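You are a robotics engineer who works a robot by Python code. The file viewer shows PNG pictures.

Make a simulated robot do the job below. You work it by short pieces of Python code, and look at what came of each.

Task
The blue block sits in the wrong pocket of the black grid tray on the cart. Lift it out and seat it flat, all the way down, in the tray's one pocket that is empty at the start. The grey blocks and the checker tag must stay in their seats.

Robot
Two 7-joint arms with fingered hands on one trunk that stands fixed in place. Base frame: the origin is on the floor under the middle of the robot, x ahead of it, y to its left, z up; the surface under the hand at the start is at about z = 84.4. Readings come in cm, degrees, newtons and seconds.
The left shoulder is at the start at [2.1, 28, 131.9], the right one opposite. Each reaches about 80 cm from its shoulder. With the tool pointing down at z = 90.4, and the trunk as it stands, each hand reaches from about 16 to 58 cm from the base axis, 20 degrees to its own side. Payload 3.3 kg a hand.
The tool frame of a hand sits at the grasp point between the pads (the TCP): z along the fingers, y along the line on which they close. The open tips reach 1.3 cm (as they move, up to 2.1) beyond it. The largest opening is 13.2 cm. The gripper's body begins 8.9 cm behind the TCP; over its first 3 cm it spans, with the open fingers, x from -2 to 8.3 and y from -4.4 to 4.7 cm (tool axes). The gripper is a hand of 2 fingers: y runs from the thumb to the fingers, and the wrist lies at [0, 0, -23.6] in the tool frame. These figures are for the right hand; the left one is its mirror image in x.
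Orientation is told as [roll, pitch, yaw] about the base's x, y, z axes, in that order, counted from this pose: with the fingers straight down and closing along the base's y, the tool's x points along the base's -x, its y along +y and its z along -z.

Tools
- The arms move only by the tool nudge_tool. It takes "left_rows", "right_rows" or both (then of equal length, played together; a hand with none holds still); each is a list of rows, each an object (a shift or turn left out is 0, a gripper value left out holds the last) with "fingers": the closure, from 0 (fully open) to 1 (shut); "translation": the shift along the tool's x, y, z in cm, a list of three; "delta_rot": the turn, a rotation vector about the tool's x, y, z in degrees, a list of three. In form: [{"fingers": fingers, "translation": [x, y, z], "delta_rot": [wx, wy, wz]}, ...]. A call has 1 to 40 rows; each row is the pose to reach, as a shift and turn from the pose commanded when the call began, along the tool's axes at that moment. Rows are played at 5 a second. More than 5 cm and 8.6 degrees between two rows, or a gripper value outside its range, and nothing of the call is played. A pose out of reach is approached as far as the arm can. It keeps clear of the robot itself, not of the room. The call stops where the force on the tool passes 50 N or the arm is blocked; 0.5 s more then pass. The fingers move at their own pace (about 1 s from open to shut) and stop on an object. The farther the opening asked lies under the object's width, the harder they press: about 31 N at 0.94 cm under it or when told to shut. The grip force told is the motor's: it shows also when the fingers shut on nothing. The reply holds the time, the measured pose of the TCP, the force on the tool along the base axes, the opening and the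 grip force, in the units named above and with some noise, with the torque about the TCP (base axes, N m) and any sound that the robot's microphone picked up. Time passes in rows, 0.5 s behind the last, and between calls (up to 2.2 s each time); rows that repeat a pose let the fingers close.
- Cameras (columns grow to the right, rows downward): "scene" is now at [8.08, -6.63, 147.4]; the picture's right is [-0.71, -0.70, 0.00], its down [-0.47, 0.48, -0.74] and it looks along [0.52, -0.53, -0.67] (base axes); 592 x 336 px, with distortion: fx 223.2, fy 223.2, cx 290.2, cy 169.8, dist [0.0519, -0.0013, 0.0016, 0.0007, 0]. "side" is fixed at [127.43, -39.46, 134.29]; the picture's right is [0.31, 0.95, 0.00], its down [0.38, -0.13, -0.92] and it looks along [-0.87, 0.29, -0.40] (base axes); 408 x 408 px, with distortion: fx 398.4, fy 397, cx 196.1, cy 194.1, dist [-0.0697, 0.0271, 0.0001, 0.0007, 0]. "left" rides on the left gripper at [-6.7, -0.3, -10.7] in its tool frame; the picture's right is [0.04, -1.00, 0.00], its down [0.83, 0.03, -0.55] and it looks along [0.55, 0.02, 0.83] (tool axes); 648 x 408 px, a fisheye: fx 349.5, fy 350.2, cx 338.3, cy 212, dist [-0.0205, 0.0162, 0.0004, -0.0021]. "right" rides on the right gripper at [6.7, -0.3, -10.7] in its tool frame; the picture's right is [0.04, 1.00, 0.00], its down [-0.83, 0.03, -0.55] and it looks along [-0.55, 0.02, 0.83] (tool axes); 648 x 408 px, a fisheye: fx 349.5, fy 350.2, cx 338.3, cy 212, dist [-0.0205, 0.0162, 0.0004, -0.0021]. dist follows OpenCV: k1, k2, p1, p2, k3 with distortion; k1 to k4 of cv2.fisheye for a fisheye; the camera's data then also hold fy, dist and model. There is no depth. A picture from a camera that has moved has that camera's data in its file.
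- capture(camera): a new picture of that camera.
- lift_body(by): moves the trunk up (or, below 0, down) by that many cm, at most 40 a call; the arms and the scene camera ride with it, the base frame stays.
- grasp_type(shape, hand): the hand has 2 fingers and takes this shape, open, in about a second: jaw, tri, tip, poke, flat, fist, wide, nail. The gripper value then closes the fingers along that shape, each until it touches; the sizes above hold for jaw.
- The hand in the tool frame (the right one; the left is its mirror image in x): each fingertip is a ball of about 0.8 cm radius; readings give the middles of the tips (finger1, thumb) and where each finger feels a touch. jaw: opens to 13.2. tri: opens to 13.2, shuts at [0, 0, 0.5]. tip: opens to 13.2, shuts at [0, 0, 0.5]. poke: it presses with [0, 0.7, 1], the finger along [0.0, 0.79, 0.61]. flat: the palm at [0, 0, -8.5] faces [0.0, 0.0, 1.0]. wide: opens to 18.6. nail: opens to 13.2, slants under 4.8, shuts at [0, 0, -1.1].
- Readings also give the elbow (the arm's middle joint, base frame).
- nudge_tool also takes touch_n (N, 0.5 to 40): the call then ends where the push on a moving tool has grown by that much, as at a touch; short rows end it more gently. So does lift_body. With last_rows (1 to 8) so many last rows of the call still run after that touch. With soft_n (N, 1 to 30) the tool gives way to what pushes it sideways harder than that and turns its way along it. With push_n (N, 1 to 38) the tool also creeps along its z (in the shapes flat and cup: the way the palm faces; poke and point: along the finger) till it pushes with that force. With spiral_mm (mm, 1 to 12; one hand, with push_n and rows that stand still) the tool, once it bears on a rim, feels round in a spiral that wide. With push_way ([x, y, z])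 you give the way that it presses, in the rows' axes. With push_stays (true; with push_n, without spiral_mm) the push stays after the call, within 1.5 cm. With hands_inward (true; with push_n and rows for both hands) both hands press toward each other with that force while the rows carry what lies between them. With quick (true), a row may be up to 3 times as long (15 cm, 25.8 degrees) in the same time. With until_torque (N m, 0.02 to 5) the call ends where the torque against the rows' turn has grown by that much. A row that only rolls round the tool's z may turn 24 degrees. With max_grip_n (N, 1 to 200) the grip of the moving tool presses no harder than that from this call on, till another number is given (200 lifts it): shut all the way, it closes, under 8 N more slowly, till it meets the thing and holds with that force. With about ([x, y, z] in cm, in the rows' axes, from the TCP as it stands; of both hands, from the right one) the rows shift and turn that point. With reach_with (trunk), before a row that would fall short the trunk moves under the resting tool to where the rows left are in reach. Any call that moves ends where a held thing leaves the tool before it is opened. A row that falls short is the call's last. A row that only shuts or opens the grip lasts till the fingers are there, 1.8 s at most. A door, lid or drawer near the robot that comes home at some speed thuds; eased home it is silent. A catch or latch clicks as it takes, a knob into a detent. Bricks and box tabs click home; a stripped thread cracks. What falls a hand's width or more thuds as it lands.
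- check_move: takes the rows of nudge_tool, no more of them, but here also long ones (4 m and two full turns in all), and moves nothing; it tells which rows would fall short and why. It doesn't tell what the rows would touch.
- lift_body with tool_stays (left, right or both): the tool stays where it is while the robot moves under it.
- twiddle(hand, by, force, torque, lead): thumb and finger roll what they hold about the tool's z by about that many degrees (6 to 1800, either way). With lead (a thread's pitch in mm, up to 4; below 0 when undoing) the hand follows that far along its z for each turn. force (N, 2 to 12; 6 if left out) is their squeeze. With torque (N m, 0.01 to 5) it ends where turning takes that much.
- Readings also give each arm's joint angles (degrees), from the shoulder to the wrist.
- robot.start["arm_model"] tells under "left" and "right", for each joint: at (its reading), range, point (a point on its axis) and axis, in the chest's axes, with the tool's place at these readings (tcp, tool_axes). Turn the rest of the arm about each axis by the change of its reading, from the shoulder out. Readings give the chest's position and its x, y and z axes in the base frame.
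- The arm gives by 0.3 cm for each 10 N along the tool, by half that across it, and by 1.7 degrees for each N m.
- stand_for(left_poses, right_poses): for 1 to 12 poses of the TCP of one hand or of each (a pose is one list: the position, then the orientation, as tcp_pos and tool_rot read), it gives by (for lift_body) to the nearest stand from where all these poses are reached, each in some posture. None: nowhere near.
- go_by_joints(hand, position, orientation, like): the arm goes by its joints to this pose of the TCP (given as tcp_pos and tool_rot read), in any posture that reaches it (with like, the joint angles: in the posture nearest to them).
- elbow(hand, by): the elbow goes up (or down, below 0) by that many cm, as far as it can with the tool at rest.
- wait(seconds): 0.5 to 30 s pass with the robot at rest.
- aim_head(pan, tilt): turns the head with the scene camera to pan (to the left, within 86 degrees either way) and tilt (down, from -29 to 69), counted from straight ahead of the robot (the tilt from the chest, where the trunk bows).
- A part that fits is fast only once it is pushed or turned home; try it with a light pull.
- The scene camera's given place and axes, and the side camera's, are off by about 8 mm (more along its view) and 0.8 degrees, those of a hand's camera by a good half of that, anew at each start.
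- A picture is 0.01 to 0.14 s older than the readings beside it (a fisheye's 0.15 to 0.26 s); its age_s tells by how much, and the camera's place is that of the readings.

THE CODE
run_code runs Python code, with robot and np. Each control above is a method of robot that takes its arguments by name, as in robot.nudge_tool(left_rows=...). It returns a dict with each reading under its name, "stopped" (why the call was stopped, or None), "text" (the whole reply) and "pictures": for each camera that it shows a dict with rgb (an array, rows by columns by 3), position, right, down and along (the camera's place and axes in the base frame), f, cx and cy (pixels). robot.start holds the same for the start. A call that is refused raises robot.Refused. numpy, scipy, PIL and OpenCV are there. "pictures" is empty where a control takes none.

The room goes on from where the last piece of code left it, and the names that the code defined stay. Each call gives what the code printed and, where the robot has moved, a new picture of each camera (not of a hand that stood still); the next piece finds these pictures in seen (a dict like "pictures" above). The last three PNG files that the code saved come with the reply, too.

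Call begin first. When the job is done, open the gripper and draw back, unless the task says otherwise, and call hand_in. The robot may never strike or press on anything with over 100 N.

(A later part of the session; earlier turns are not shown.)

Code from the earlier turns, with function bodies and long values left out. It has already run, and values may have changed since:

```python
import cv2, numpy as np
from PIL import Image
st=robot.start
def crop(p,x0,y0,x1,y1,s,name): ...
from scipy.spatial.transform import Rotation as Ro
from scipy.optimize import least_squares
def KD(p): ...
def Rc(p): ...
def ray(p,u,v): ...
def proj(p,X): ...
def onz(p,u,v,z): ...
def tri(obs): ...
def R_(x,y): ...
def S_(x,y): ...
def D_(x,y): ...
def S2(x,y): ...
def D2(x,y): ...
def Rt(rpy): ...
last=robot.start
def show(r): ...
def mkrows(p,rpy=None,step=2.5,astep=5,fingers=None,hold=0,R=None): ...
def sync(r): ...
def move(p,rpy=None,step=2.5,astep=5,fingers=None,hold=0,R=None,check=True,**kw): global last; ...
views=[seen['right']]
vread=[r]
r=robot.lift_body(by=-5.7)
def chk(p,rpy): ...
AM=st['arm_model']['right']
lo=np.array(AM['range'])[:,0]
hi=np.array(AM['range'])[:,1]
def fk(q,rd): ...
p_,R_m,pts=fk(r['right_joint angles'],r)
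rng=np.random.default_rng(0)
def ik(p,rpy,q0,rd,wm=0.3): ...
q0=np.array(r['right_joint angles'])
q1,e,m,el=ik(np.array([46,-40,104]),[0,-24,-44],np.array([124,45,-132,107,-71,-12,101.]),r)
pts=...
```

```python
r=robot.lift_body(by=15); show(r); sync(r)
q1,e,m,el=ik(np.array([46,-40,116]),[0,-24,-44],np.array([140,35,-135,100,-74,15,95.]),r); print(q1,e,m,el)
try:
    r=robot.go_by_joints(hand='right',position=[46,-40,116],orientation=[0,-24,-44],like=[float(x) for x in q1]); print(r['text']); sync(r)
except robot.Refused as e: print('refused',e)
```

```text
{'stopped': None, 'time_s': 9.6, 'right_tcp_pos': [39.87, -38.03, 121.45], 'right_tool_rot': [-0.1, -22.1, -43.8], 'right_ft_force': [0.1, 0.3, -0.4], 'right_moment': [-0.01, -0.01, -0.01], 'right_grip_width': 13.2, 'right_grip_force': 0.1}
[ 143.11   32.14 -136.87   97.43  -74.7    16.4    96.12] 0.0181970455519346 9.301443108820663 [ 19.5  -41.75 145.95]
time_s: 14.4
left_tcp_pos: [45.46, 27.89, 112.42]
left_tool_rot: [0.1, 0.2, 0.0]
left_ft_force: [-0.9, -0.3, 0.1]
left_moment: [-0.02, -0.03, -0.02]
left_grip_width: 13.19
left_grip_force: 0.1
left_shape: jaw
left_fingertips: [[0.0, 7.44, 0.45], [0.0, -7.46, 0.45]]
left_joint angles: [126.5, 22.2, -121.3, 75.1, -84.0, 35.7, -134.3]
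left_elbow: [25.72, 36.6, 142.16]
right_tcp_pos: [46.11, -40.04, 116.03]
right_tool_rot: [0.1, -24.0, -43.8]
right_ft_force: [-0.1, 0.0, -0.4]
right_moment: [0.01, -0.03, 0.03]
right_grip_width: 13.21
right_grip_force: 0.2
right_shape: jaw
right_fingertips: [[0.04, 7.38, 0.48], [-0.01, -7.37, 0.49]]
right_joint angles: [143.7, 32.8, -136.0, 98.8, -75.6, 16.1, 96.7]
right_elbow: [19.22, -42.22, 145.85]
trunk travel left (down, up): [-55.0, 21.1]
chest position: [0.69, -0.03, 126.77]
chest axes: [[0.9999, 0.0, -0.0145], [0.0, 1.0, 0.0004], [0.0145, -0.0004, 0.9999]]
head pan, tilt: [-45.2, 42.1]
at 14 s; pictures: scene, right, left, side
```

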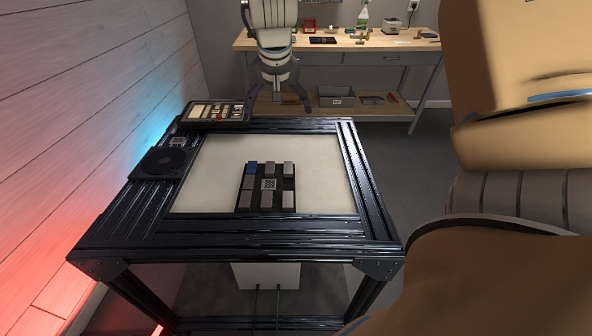

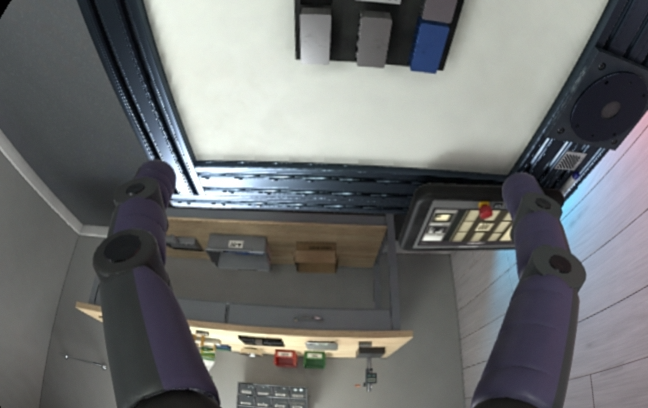

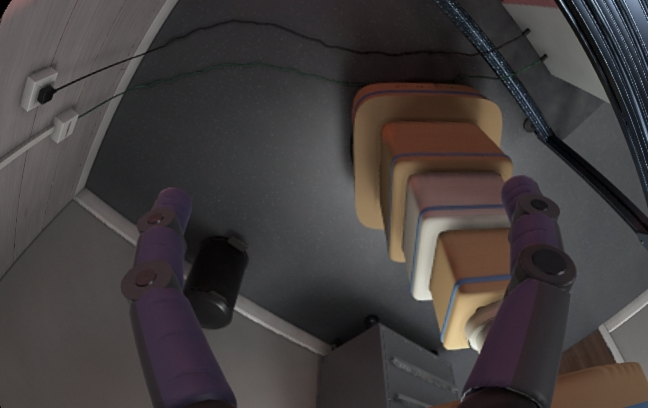

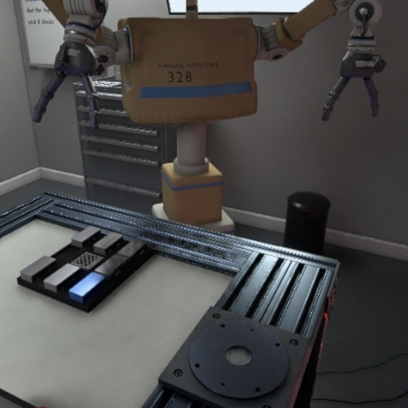

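```python
r=robot.lift_body(by=-15); show(r); sync(r)
for pit in (-18,-22,-25):
    chk([60.7,-39.8,87,],[0,pit,-44]); chk([60.7,-39.8,93,],[0,pit,-44]); chk([46,-43.8,87],[0,pit,-44])
def cap(cam='right'):
    c=robot.capture(camera=cam); return c['pictures'][cam],c
robot.wait(seconds=0.5)
p,c=cap(); print(c['text'])
views.append(p); vread.append(r)
```

```text
{'stopped': None, 'time_s': 16.8, 'right_tcp_pos': [45.88, -39.94, 101.05], 'right_tool_rot': [0.1, -23.9, -43.9], 'right_ft_force': [0.0, 0.2, 0.1], 'right_moment': [0.01, 0.01, -0.01], 'right_grip_width': 13.21, 'right_grip_force': 0.1}
[60.7, -39.8, 87] [0, -18, -44] right hand would fall short: row 9 (row 9: joint 3 at its end (1 is at the shoulder); short by 0.4 cm and 0.0 degrees; another posture of the arm reaches the last pose; with reach_with the robot looks for a place from which the rows are in reach)
right fingertips at the last pose, as now bent (base frame): [[66.1, -34.7, 86.5], [55.8, -45.3, 86.5]]
[60.7, -39.8, 93] [0, -18, -44] right hand would fall short: row 7 (row 7: joint 3 at its end (1 is at the shoulder); short by 1.3 cm and 0.0 degrees; another posture of the arm reaches the last pose; with reach_with the robot looks for a place from which the rows are in reach)
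right fingertips at the last pose, as now bent (base frame): [[66.1, -34.7, 92.5], [55.8, -45.3, 92.5]]
[46, -43.8, 87] [0, -18, -44] every row is in reach
right fingertips at the last pose, as now bent (base frame): [[51.4, -38.7, 86.5], [41.1, -49.3, 86.5]]
[60.7, -39.8, 87] [0, -22, -44] every row is in reach
right fingertips at the last pose, as now bent (base frame): [[66.1, -34.7, 86.5], [55.8, -45.4, 86.5]]
[60.7, -39.8, 93] [0, -22, -44] every row is in reach
right fingertips at the last pose, as now bent (base frame): [[66.1, -34.7, 92.5], [55.8, -45.4, 92.5]]
[46, -43.8, 87] [0, -22, -44] every row is in reach
right fingertips at the last pose, as now bent (base frame): [[51.4, -38.7, 86.5], [41.1, -49.3, 86.5]]
[60.7, -39.8, 87] [0, -25, -44] every row is in reach
right fingertips at the last pose, as now bent (base frame): [[66.1, -34.8, 86.5], [55.8, -45.4, 86.5]]
[60.7, -39.8, 93] [0, -25, -44] every row is in reach
right fingertips at the last pose, as now bent (base frame): [[66.1, -34.7, 92.5], [55.8, -45.4, 92.5]]
[46, -43.8, 87] [0, -25, -44] every row is in reach
right fingertips at the last pose, as now bent (base frame): [[51.4, -38.7, 86.5], [41.1, -49.3, 86.5]]
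taken
at 17 s; pictures: scene, right, left, side
```

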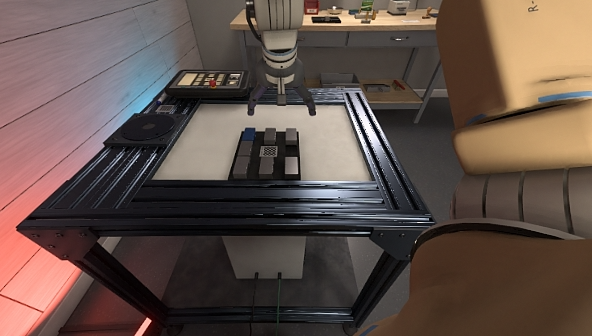

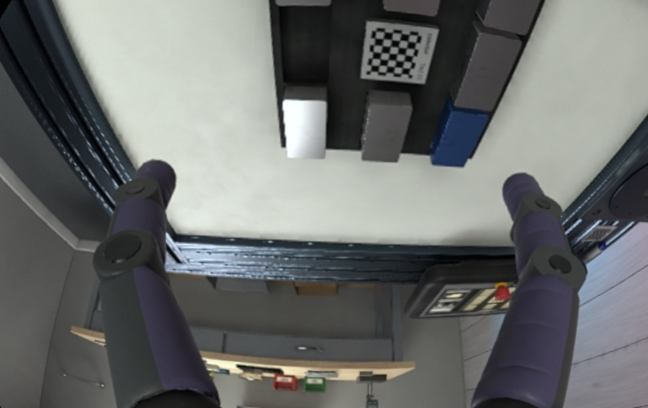

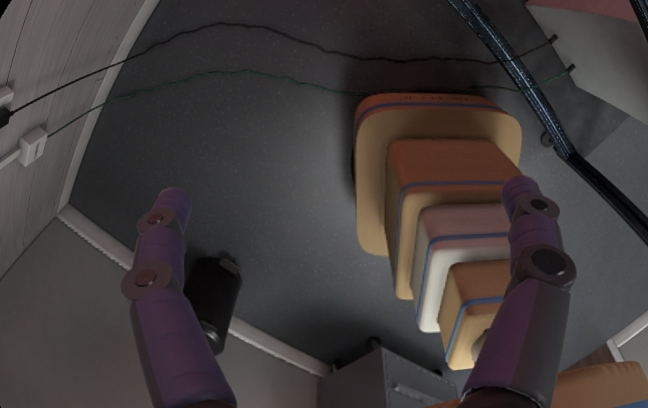

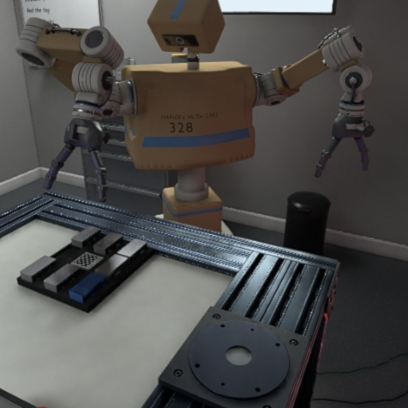

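```python
V=[]
def view():
    w=robot.wait(seconds=0.6); p,c=cap(); V.append((p,w)); return p
view()
for pos,rpy in [([41,-39,96],[0,-24,-44]),([46,-43.8,95],[0,-6,-44]),([48,-43,97],[0,-10,-70]),([49,-38,97],[0,-10,-15]),([50,-35,96],[0,-24,-44]),([56,-36,95],[0,-24,-44])]:
    try:
        move(pos,rpy); view()
    except RuntimeError as e: print(e)
ims=[v[0]['rgb'] for v in V[1:]]
while len(ims)<6: ims.append(ims[-1]*0)
Image.fromarray(np.vstack([np.hstack(ims[i:i+2]) for i in (0,2,4)])).save('a.png')
```

```text
{'stopped': None, 'time_s': 18.9, 'right_tcp_pos': [41.22, -38.97, 95.84], 'right_tool_rot': [0.1, -24.1, -43.9], 'right_ft_force': [0.0, -0.3, -0.3], 'right_moment': [0.0, -0.01, -0.07], 'right_grip_width': 13.21, 'right_grip_force': 0.1}
{'stopped': None, 'time_s': 20.8, 'right_tcp_pos': [46.19, -43.8, 95.01], 'right_tool_rot': [-0.1, -5.9, -43.8], 'right_ft_force': [-1.0, -0.3, 0.5], 'right_moment': [-0.02, 0.0, 0.0], 'right_grip_width': 13.21, 'right_grip_force': 0.2}
{'stopped': None, 'time_s': 22.9, 'right_tcp_pos': [48.25, -43.0, 96.97], 'right_tool_rot': [0.1, -9.9, -70.2], 'right_ft_force': [-0.5, 1.0, -0.2], 'right_moment': [0.02, 0.01, 0.03], 'right_grip_width': 13.21, 'right_grip_force': 0.1}
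{'stopped': None, 'time_s': 26.2, 'right_tcp_pos': [49.04, -38.16, 96.91], 'right_tool_rot': [-0.3, -9.8, -15.0], 'right_ft_force': [0.2, 0.3, 0.0], 'right_moment': [-0.03, -0.02, 0.0], 'right_grip_width': 13.21, 'right_grip_force': 0.0}
{'stopped': None, 'time_s': 28.5, 'right_tcp_pos': [50.16, -35.04, 96.07], 'right_tool_rot': [-0.2, -24.1, -44.3], 'right_ft_force': [-0.6, -0.5, -0.3], 'right_moment': [0.05, 0.03, -0.01], 'right_grip_width': 13.21, 'right_grip_force': 0.0}
{'stopped': None, 'time_s': 30.1, 'right_tcp_pos': [56.03, -35.81, 95.02], 'right_tool_rot': [-0.2, -23.9, -44.2], 'right_ft_force': [-0.4, -0.3, -0.3], 'right_moment': [-0.01, 0.03, -0.01], 'right_grip_width': 13.21, 'right_grip_force': 0.1}
at 31 s; pictures: scene, right, side, a.png
```

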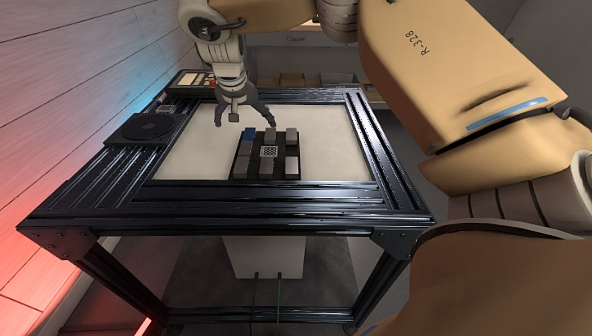

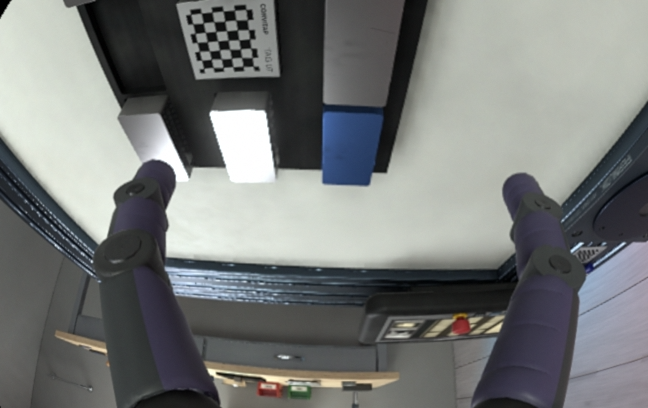

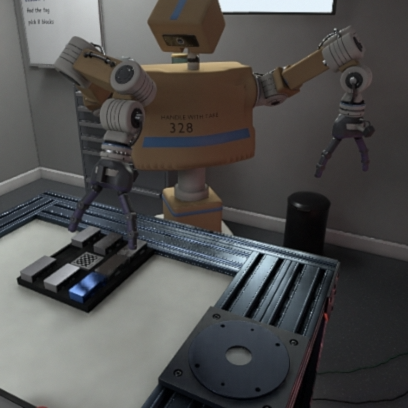

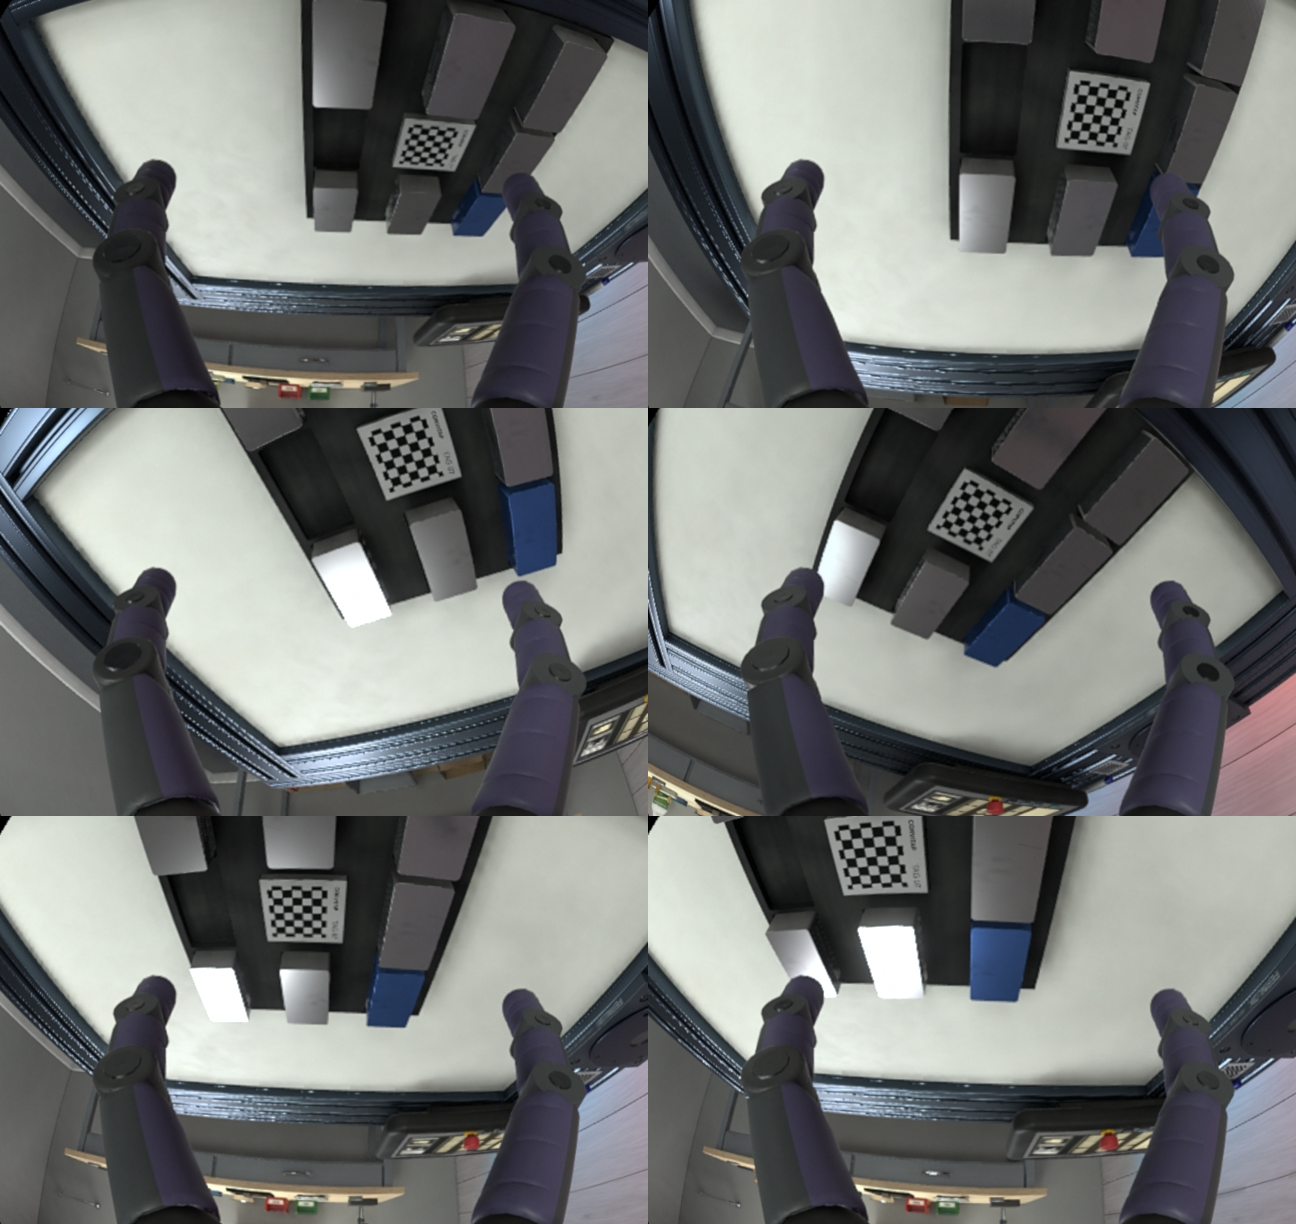

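```python
yaw0=-44.
def axes(yaw):
    a=np.radians(yaw); return np.array([np.cos(a),np.sin(a),0]),np.array([-np.sin(a),np.cos(a),0])
U,W=axes(yaw0)
def ortho(p,c,z,hu,hw,s,yaw=None):
    u_,w_=axes(yaw0 if yaw is None else yaw)
    # picture: right = +W, down = +U
    a=(np.arange(int(2*hu*s))+.5)/s-hu; b=(np.arange(int(2*hw*s))+.5)/s-hw
    B,A=np.meshgrid(b,a)
    X=np.array([c[0],c[1],z])+A[...,None]*u_+B[...,None]*w_
    uv=proj(p,X.reshape(-1,3)).reshape(A.shape+(2,)).astype(np.float32)
    return cv2.remap(p['rgb'],uv[...,0],uv[...,1],cv2.INTER_CUBIC),uv,X
ims=[ortho(v[0],[50.6,-39.3],86.7,4,4,45)[0] for v in V]+[ortho(views[1],[50.6,-39.3],86.7,4,4,45)[0]]
Image.fromarray(np.vstack([np.hstack(ims[:4]),np.hstack(ims[4:8])])).save('a.png')
```

```text
at 31 s; pictures: a.png
```

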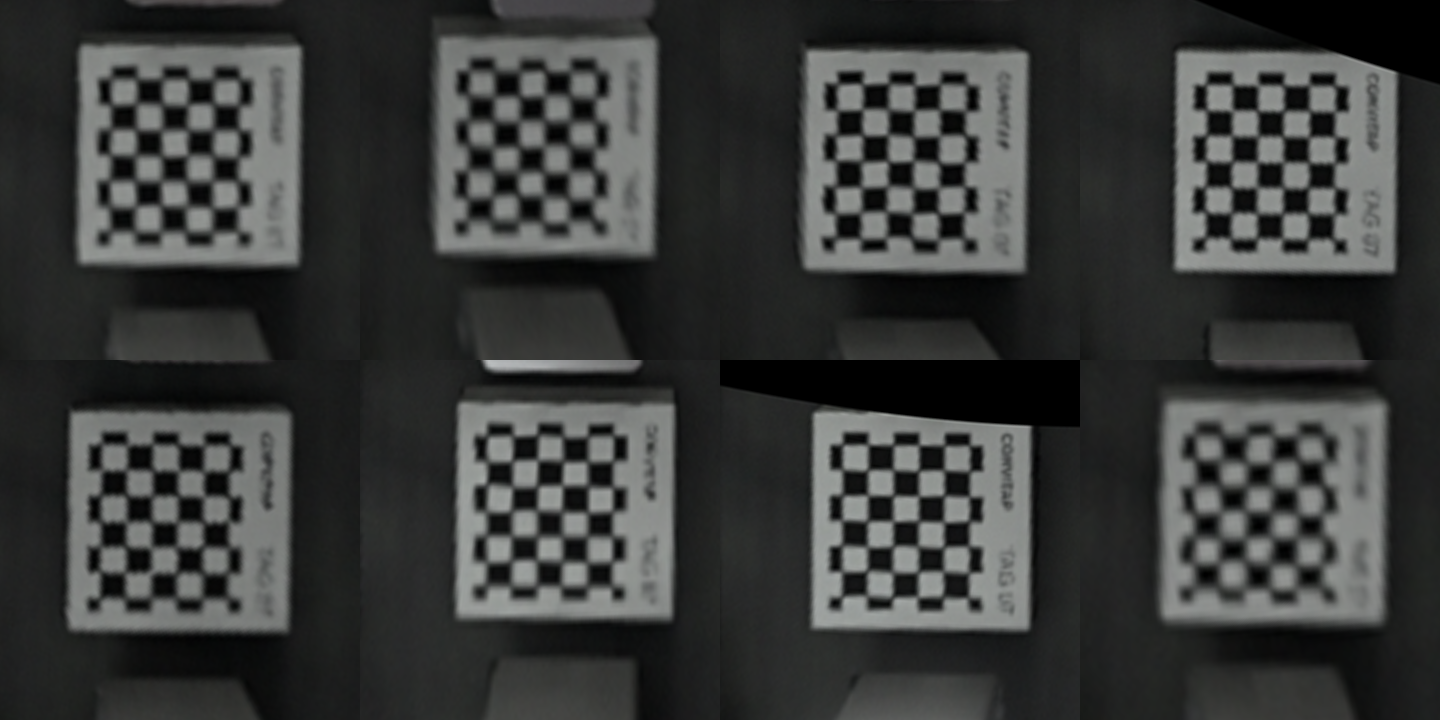

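```python
def tagcorners(p,c=(50.6,-39.3),z=86.7):
    im,uv,X=ortho(p,c,z,4,4,45)
    g=cv2.cvtColor(im,cv2.COLOR_RGB2GRAY)
    gs=cv2.GaussianBlur(g,(0,0),1.5).astype(np.float32)
    m=cv2.matchTemplate(gs,TPL,cv2.TM_CCOEFF_NORMED); _,sc,_,loc=cv2.minMaxLoc(m)
    pts=np.array([[loc[0]+21+25.6*j,loc[1]+23+25.6*i] for i in range(7) for j in range(6)],np.float32)
    pts2=cv2.cornerSubPix(gs,pts.copy().reshape(-1,1,2),(8,8),(-1,-1),(3,50,0.01)).reshape(-1,2)
    out=np.array([[cv2.getRectSubPix(np.ascontiguousarray(uv[...,k]),(1,1),tuple(map(float,q)))[0,0] for k in (0,1)] for q in pts2])
    return out,sc,np.abs(pts2-pts).max()
g=cv2.GaussianBlur(cv2.cvtColor(ims[2],cv2.COLOR_RGB2GRAY),(0,0),1.5).astype(np.float32)
TPL=g[60:260,96:270].copy()
allv=[v[0] for v in V]+[views[1],views[0]]
TC=[]
for p in allv:
    o,sc,mx=tagcorners(p); TC.append(o); print(round(sc,2),round(float(mx),1))
def corr(p,m,e=None):
    q=dict(p); R=Rc(p); u,s,vt=np.linalg.svd(R); R=u@vt
    R2=R@Ro.from_rotvec(np.radians(m[:3])).as_matrix(); pos=p['position']+R@m[3:6]
    if e is not None:
        R2=Ro.from_rotvec(np.radians(e[:3])).as_matrix()@R2; pos=pos+e[3:]
    q['position']=pos; q['right'],q['down'],q['along']=R2.T; return q
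def tagpts(t):
    u_,w_=axes(t[3]); return np.array([t[:3]+u_*t[4]*(i-3)+w_*t[4]*(j-2.5) for i in range(7) for j in range(6)])
def res(x):
    m=x[:6];t=x[6:11];E=x[11:].reshape(-1,6);X=tagpts(t);out=[]
    for p,o,e in zip(allv,TC,E):
        out.append(((proj(corr(p,m,e),X)-o)/0.25).ravel())
    out.append((E/np.array([.08,.08,.08,.04,.04,.04])).ravel()); out.append(m/np.array([.5,.5,.5,.4,.4,.4]))
    return np.concatenate(out)
x0=np.r_[np.zeros(6),50.4,-39.5,86.7,-44,0.57,np.zeros(6*len(allv))]
s=least_squares(res,x0,loss='soft_l1'); x=s.x
cov=np.linalg.inv(s.jac.T@s.jac)
np.set_printoptions(precision=3)
print(x[:11],np.sqrt(np.diag(cov))[:11]); print(x[11:].reshape(-1,6)); print(np.sqrt(np.mean(res(x)[:84*len(allv)]**2))*.25)
M=x[:6];T=x[6:11]
```

```text
0.99 3.6
0.96 4.9
1.0 2.9
0.99 2.2
0.99 3.4
0.96 3.8
0.97 2.8
0.96 5.5
0.96 7.9
[ -0.668  -0.039   0.071  -0.023   0.388   0.119  50.787 -39.451  86.748
 -44.624   0.577] [0.114 0.157 0.166 0.087 0.131 0.136 0.077 0.084 0.159 0.213 0.002]
[[ 0.061 -0.019  0.009  0.042  0.021 -0.027]
 [-0.006 -0.035  0.002  0.016  0.015  0.013]
 [-0.011  0.04  -0.022 -0.021 -0.018 -0.07 ]
 [ 0.005 -0.033 -0.006  0.027  0.009  0.001]
 [-0.009 -0.01   0.041  0.006  0.    -0.004]
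 [-0.072  0.009 -0.058 -0.084 -0.062  0.084]
 [ 0.017  0.026  0.021  0.     0.003 -0.   ]
 [-0.006  0.09   0.004 -0.046  0.001 -0.006]
 [ 0.001 -0.086  0.003  0.013  0.004  0.019]]
0.2224465695326183
at 31 s; pictures: none, as the robot has not moved
```

```python
E=x[11:].reshape(-1,6)
CV=[corr(p,M,e) for p,e in zip(allv,E)]
yaw0=T[3]; U,W=axes(yaw0)
C0=np.array([T[0],T[1],0])
def L(u,w,z): return C0+u*U+w*W+np.array([0,0,z])
def toL(X): X=np.array(X,float); return np.array([(X-C0)@U,(X-C0)@W,X[2]])
def gridimg(p,u0,w0,z,hu,hw,s,gam=0.6):
    im=ortho(p,L(u0,w0,0),z,hu,hw,s)[0]
    im=(255*(im/255.)**gam).astype(np.uint8).copy()
    for k in range(int(np.ceil(w0-hw)),int(w0+hw)+1):
        xx=int((k-w0+hw)*s); cv2.line(im,(xx,0),(xx,8),(255,255,0),1); cv2.putText(im,str(k),(xx-6,20),0,.35,(255,255,0))
    for k in range(int(np.ceil(u0-hu)),int(u0+hu)+1):
        yy=int((k-u0+hu)*s); cv2.line(im,(0,yy),(8,yy),(255,255,0),1); cv2.putText(im,str(k),(10,yy+4),0,.35,(255,255,0))
    return im
Image.fromarray(np.hstack([gridimg(CV[i],0,0,87.9,13,10,30) for i in (2,5)])).save('a.png')
p=CV[6]; w=V[6][1]
im=cv2.resize(p['rgb'],None,fx=2,fy=2,interpolation=cv2.INTER_CUBIC)
def drawtips(im,p,w,sc):
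    Rw=Rt(w['right_tool_rot'])
    for t in w['right_fingertips']:
        c=np.array(w['right_tcp_pos'])+Rw@np.array(t); d=c-p['position']; d/=np.linalg.norm(d)
        a=np.cross(d,[0,0,1]);a/=np.linalg.norm(a);b=np.cross(d,a)
        for q in proj(p,[c+0.8*(a*np.cos(k)+b*np.sin(k)) for k in np.linspace(0,6.28,24)]): cv2.circle(im,(int((q[0]+.5)*sc),int((q[1]+.5)*sc)),1,(255,0,0),-1)
drawtips(im,p,w,2); Image.fromarray(im).save('b.png')
```

```text
at 31 s; pictures: a.png, b.png
```

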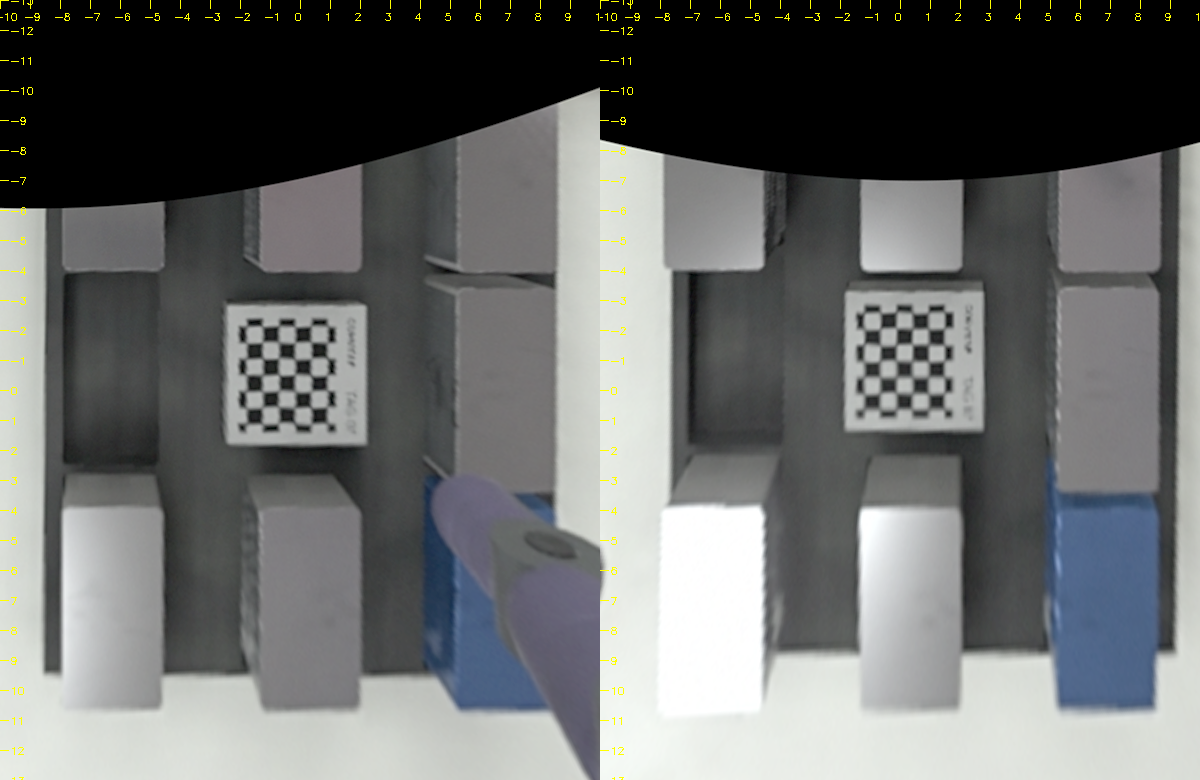

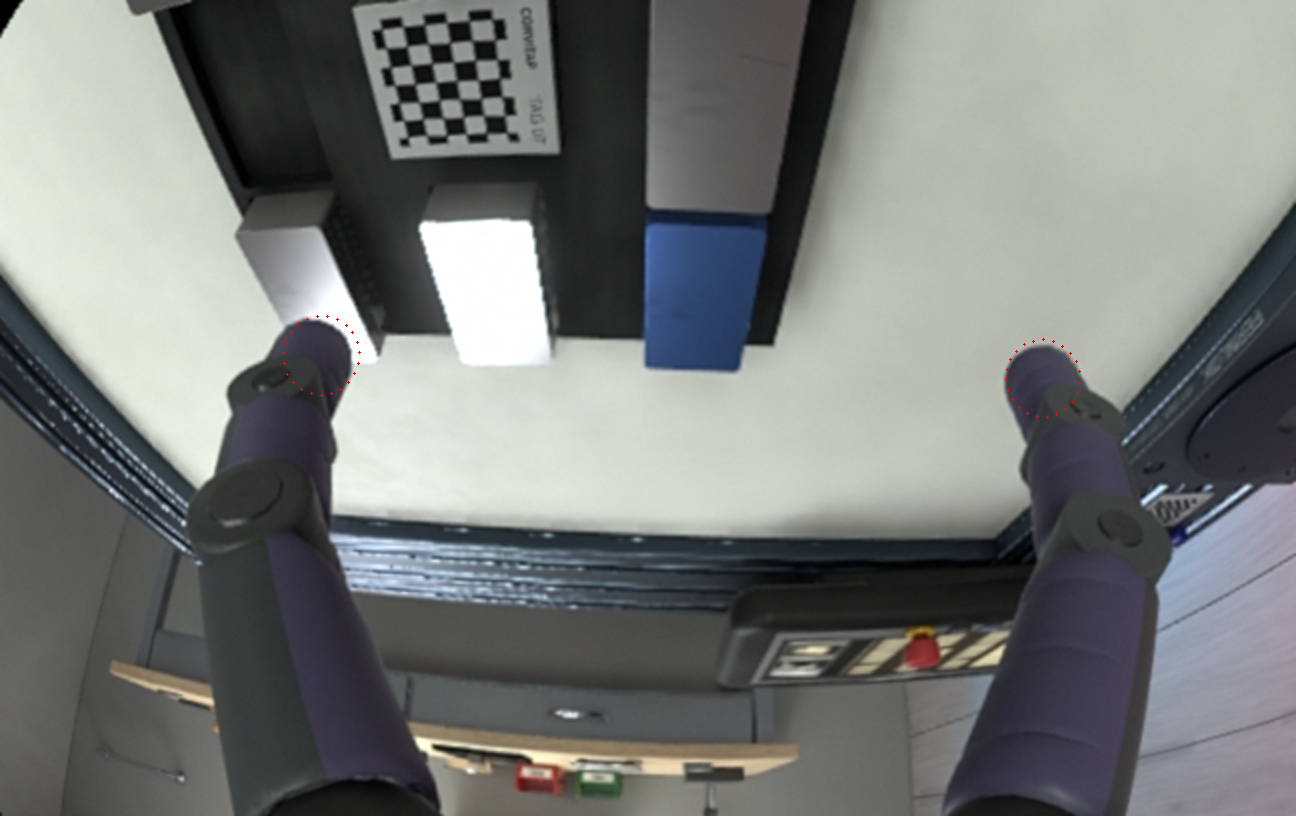

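```python
cams=[toL(p['position']) for p in CV]; print(np.array(cams))
for z in (85.8,86.0,86.2,86.4):
    print(z,[round(cams[i][0]+(u-cams[i][0])*(cams[i][2]-z)/(cams[i][2]-87.9),2) for i,u in ((2,9.43),(5,8.68))])
Image.fromarray(np.hstack([gridimg(CV[i],0,-6.2,86.2,6,3,60,0.45) for i in (0,2,3,4)])).save('a.png')
Image.fromarray(np.hstack([gridimg(CV[i],7.2,6.9,87.9,5,3,60,0.7) for i in (3,4,5,6)])).save('b.png')
```

```text
[[-13.18   -4.266 108.417]
 [-17.312  -6.863 103.226]
 [ -7.753  -6.755 105.038]
 [ -6.866  -1.206 106.512]
 [ -9.024  -4.496 106.556]
 [-13.65    2.22  103.249]
 [ -8.96    5.803 102.314]
 [-18.868  -7.133 114.199]
 [-18.942  -7.23  119.993]]
85.8 [np.float64(11.54), np.float64(11.74)]
86.0 [np.float64(11.33), np.float64(11.44)]
86.2 [np.float64(11.13), np.float64(11.15)]
86.4 [np.float64(10.93), np.float64(10.86)]
at 31 s; pictures: a.png, b.png
```

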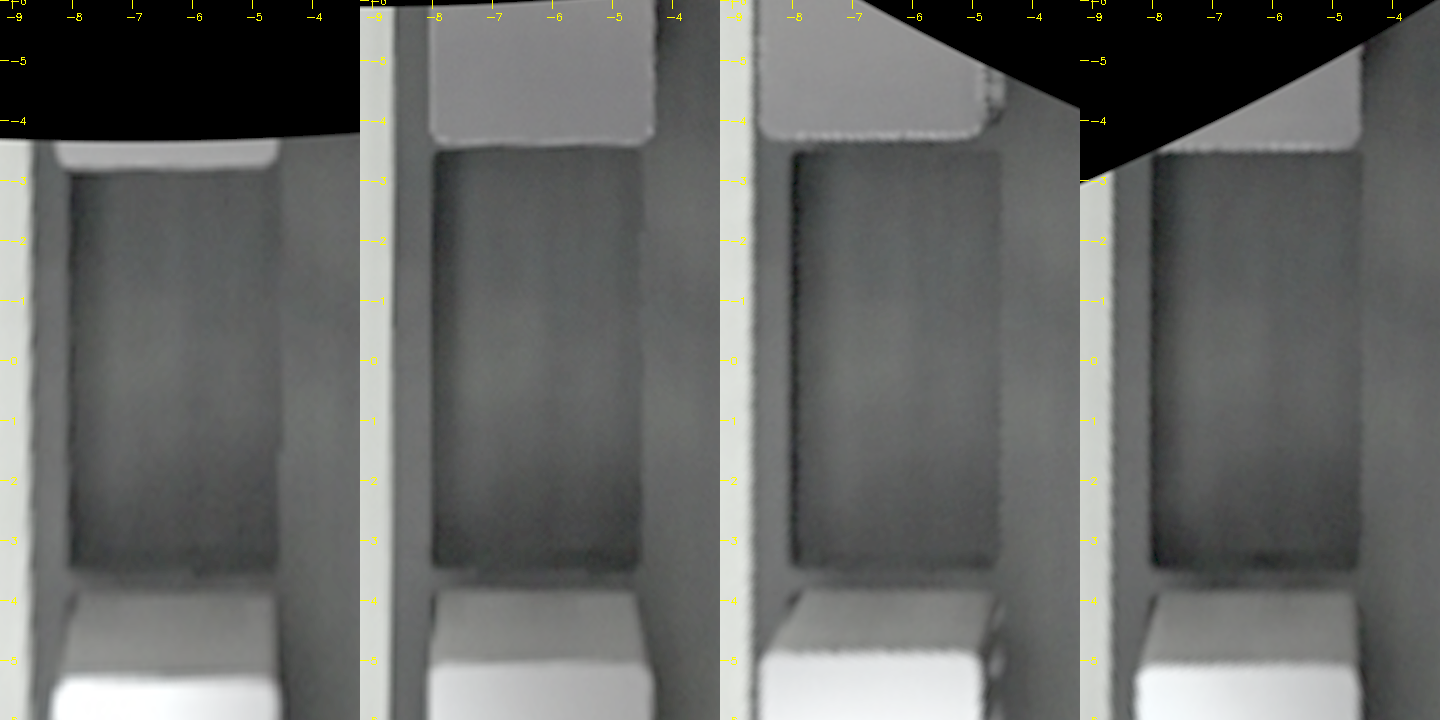

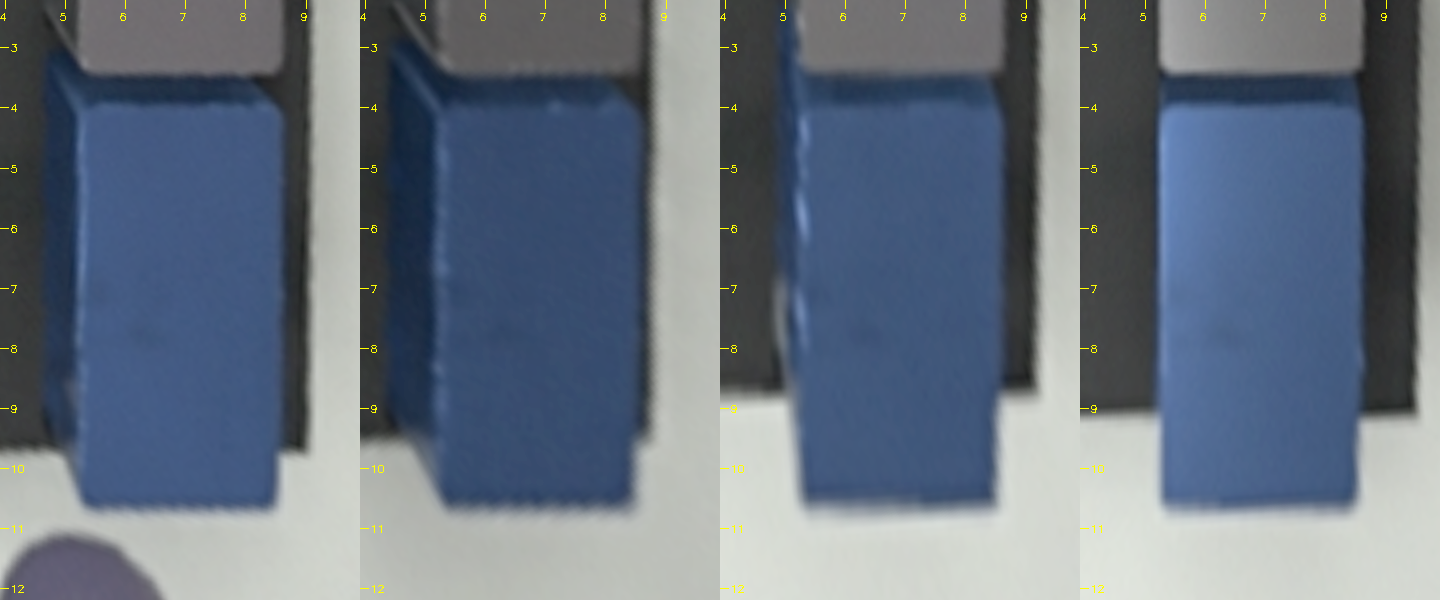

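```python
def fingers(f,n=4,**kw):
    global last
    r=robot.nudge_tool(right_rows=[{'fingers':float(f)}]*n,**kw); last=r
    print(f,r['stopped'],r['right_grip_width'],r['right_grip_force'],r['right_fingertips'],r['right_ft_force']); return r
ims=[]
for f in (0.6,0.75,0.65):
    r=fingers(f); p,_=cap(); im=cv2.resize(p['rgb'],None,fx=2,fy=2,interpolation=cv2.INTER_CUBIC); drawtips(im,corr(p,M),r,2); ims.append(im[200:,400:1000])
    if f==0.75: ps,_=cap('side'); pc,_=cap('scene')
Image.fromarray(np.hstack(ims[:2])).save('a.png')
crop(ps,50,130,180,320,5,'b.png')
```

```text
0.6 None 5.16 0.1 [[-0.01, 3.43, 0.59], [0.09, -3.34, 0.53]] [-0.2, -0.6, -1.1]
0.75 None 3.31 0.1 [[0.01, 2.35, 0.48], [0.07, -2.54, 0.48]] [0.6, 0.0, -0.3]
0.65 None 4.61 0.1 [[0.0, 3.1, 0.46], [0.01, -3.09, 0.47]] [-0.2, 0.3, 0.0]
at 36 s; pictures: scene, right, side, a.png, b.png
```

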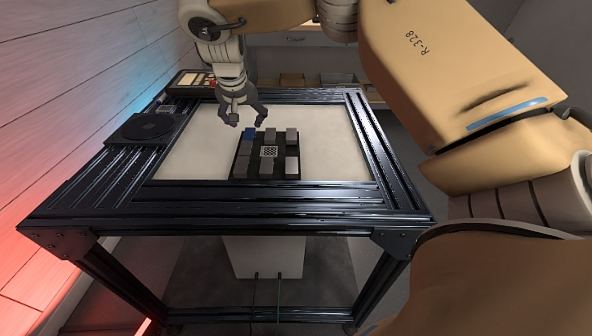

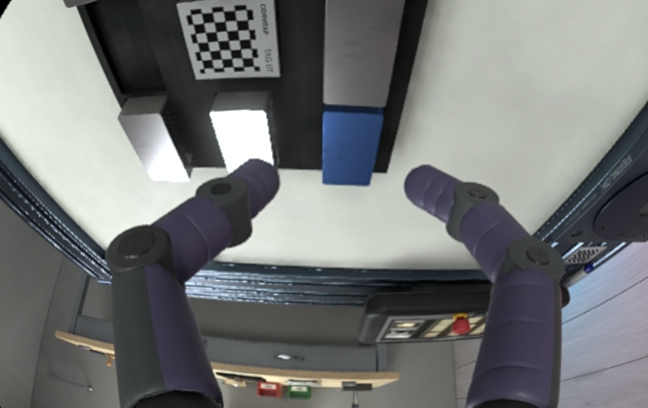

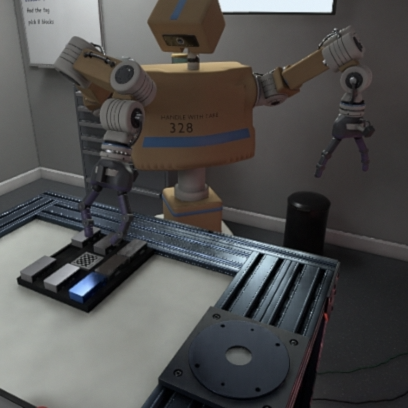

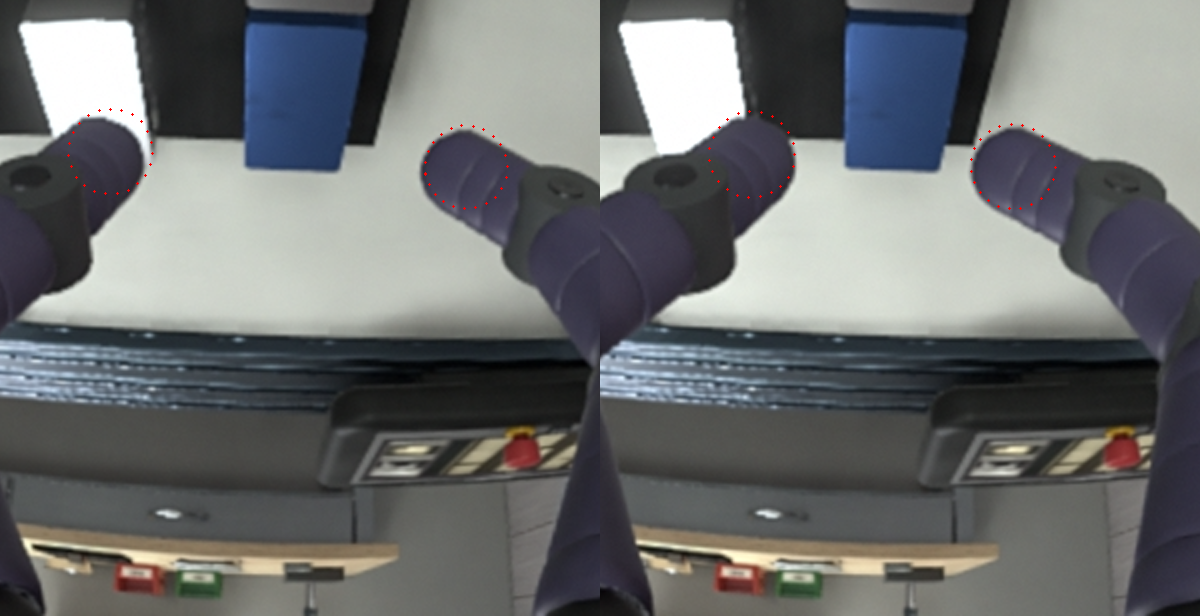

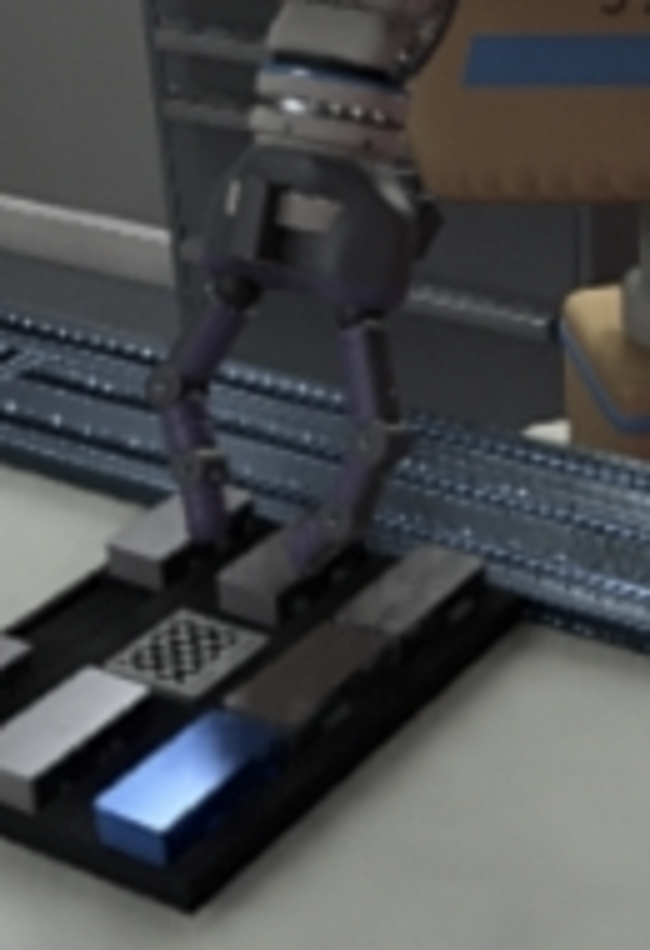

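```python
p=corr(seen['right'],M); w=last
def toolplane(p,w,u,v,xt):
    o,d=ray(p,u,v); Rw=Rt(w['right_tool_rot']); o=Rw.T@(o-np.array(w['right_tcp_pos'])); d=Rw.T@d
    return o+d*(xt-o[0])/d[0]
crop(p,90,140,590,300,3,'a.png')
for xt in (0.8,1.0,1.2):
    print(xt,[toolplane(p,w,u,v,xt) for u,v in ((222,189),(474,192),(139,245),(537,255))])
```

```text
0.8 [array([ 0.8  , -3.895, -1.706]), array([ 0.8  ,  4.304, -1.33 ]), array([ 0.8  , -5.484, -4.621]), array([ 0.8 ,  5.2 , -4.55])]
1.0 [array([ 1.   , -3.77 , -2.039]), array([ 1.   ,  4.13 , -1.677]), array([ 1.   , -5.301, -4.847]), array([ 1.   ,  4.993, -4.78 ])]
1.2 [array([ 1.2  , -3.644, -2.373]), array([ 1.2  ,  3.956, -2.024]), array([ 1.2  , -5.117, -5.074]), array([ 1.2  ,  4.786, -5.009])]
at 36 s; pictures: a.png
```

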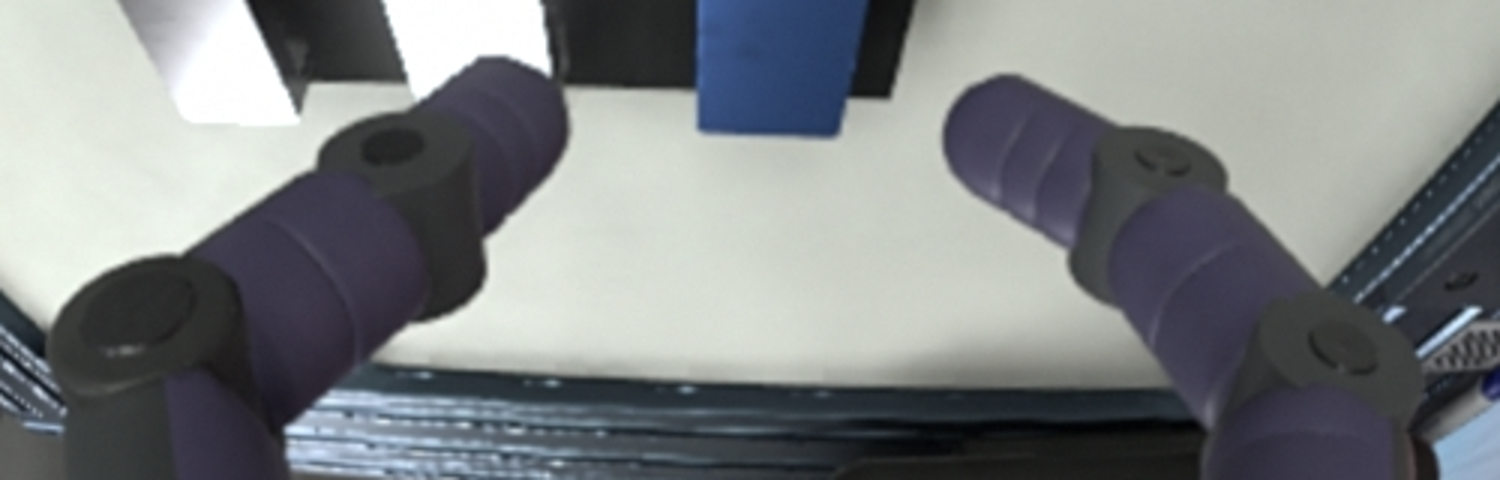

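```python
RPY=[0,-24,yaw0]; RG=Rt(RPY); TIP=np.array([0.03,-0.05,0.48])
def tcp_for(u,w,z,R=None): return L(u,w,z)-(RG if R is None else R)@TIP
def tipL(r): return toL(np.array(r['right_tcp_pos'])+Rt(r['right_tool_rot'])@TIP)
r=move(tcp_for(7.29,6.93,90.8),RPY,step=1.5,hold=2); print(tipL(r), r['right_joint angles'])
p=view(); print(tipL(V[-1][1]),V[-1][1]['right_tool_rot'])
pc=corr(p,M)
Image.fromarray(gridimg(pc,6,5,87.9,6,7,60,0.7)).save('a.png')
```

```text
{'stopped': None, 'time_s': 38.1, 'right_tcp_pos': [60.84, -39.58, 91.21], 'right_tool_rot': [-0.2, -24.2, -44.6], 'right_ft_force': [0.1, -0.2, -0.2], 'right_moment': [-0.02, 0.01, 0.03], 'right_grip_width': 4.61, 'right_grip_force': 0.0}
[ 7.415  6.918 90.76 ] [113.9, 12.7, -137.7, 42.9, -67.4, 21.1, 76.5]
[ 7.402  6.932 90.78 ] [-0.2, -24.3, -44.7]
at 39 s; pictures: scene, right, side, a.png
```

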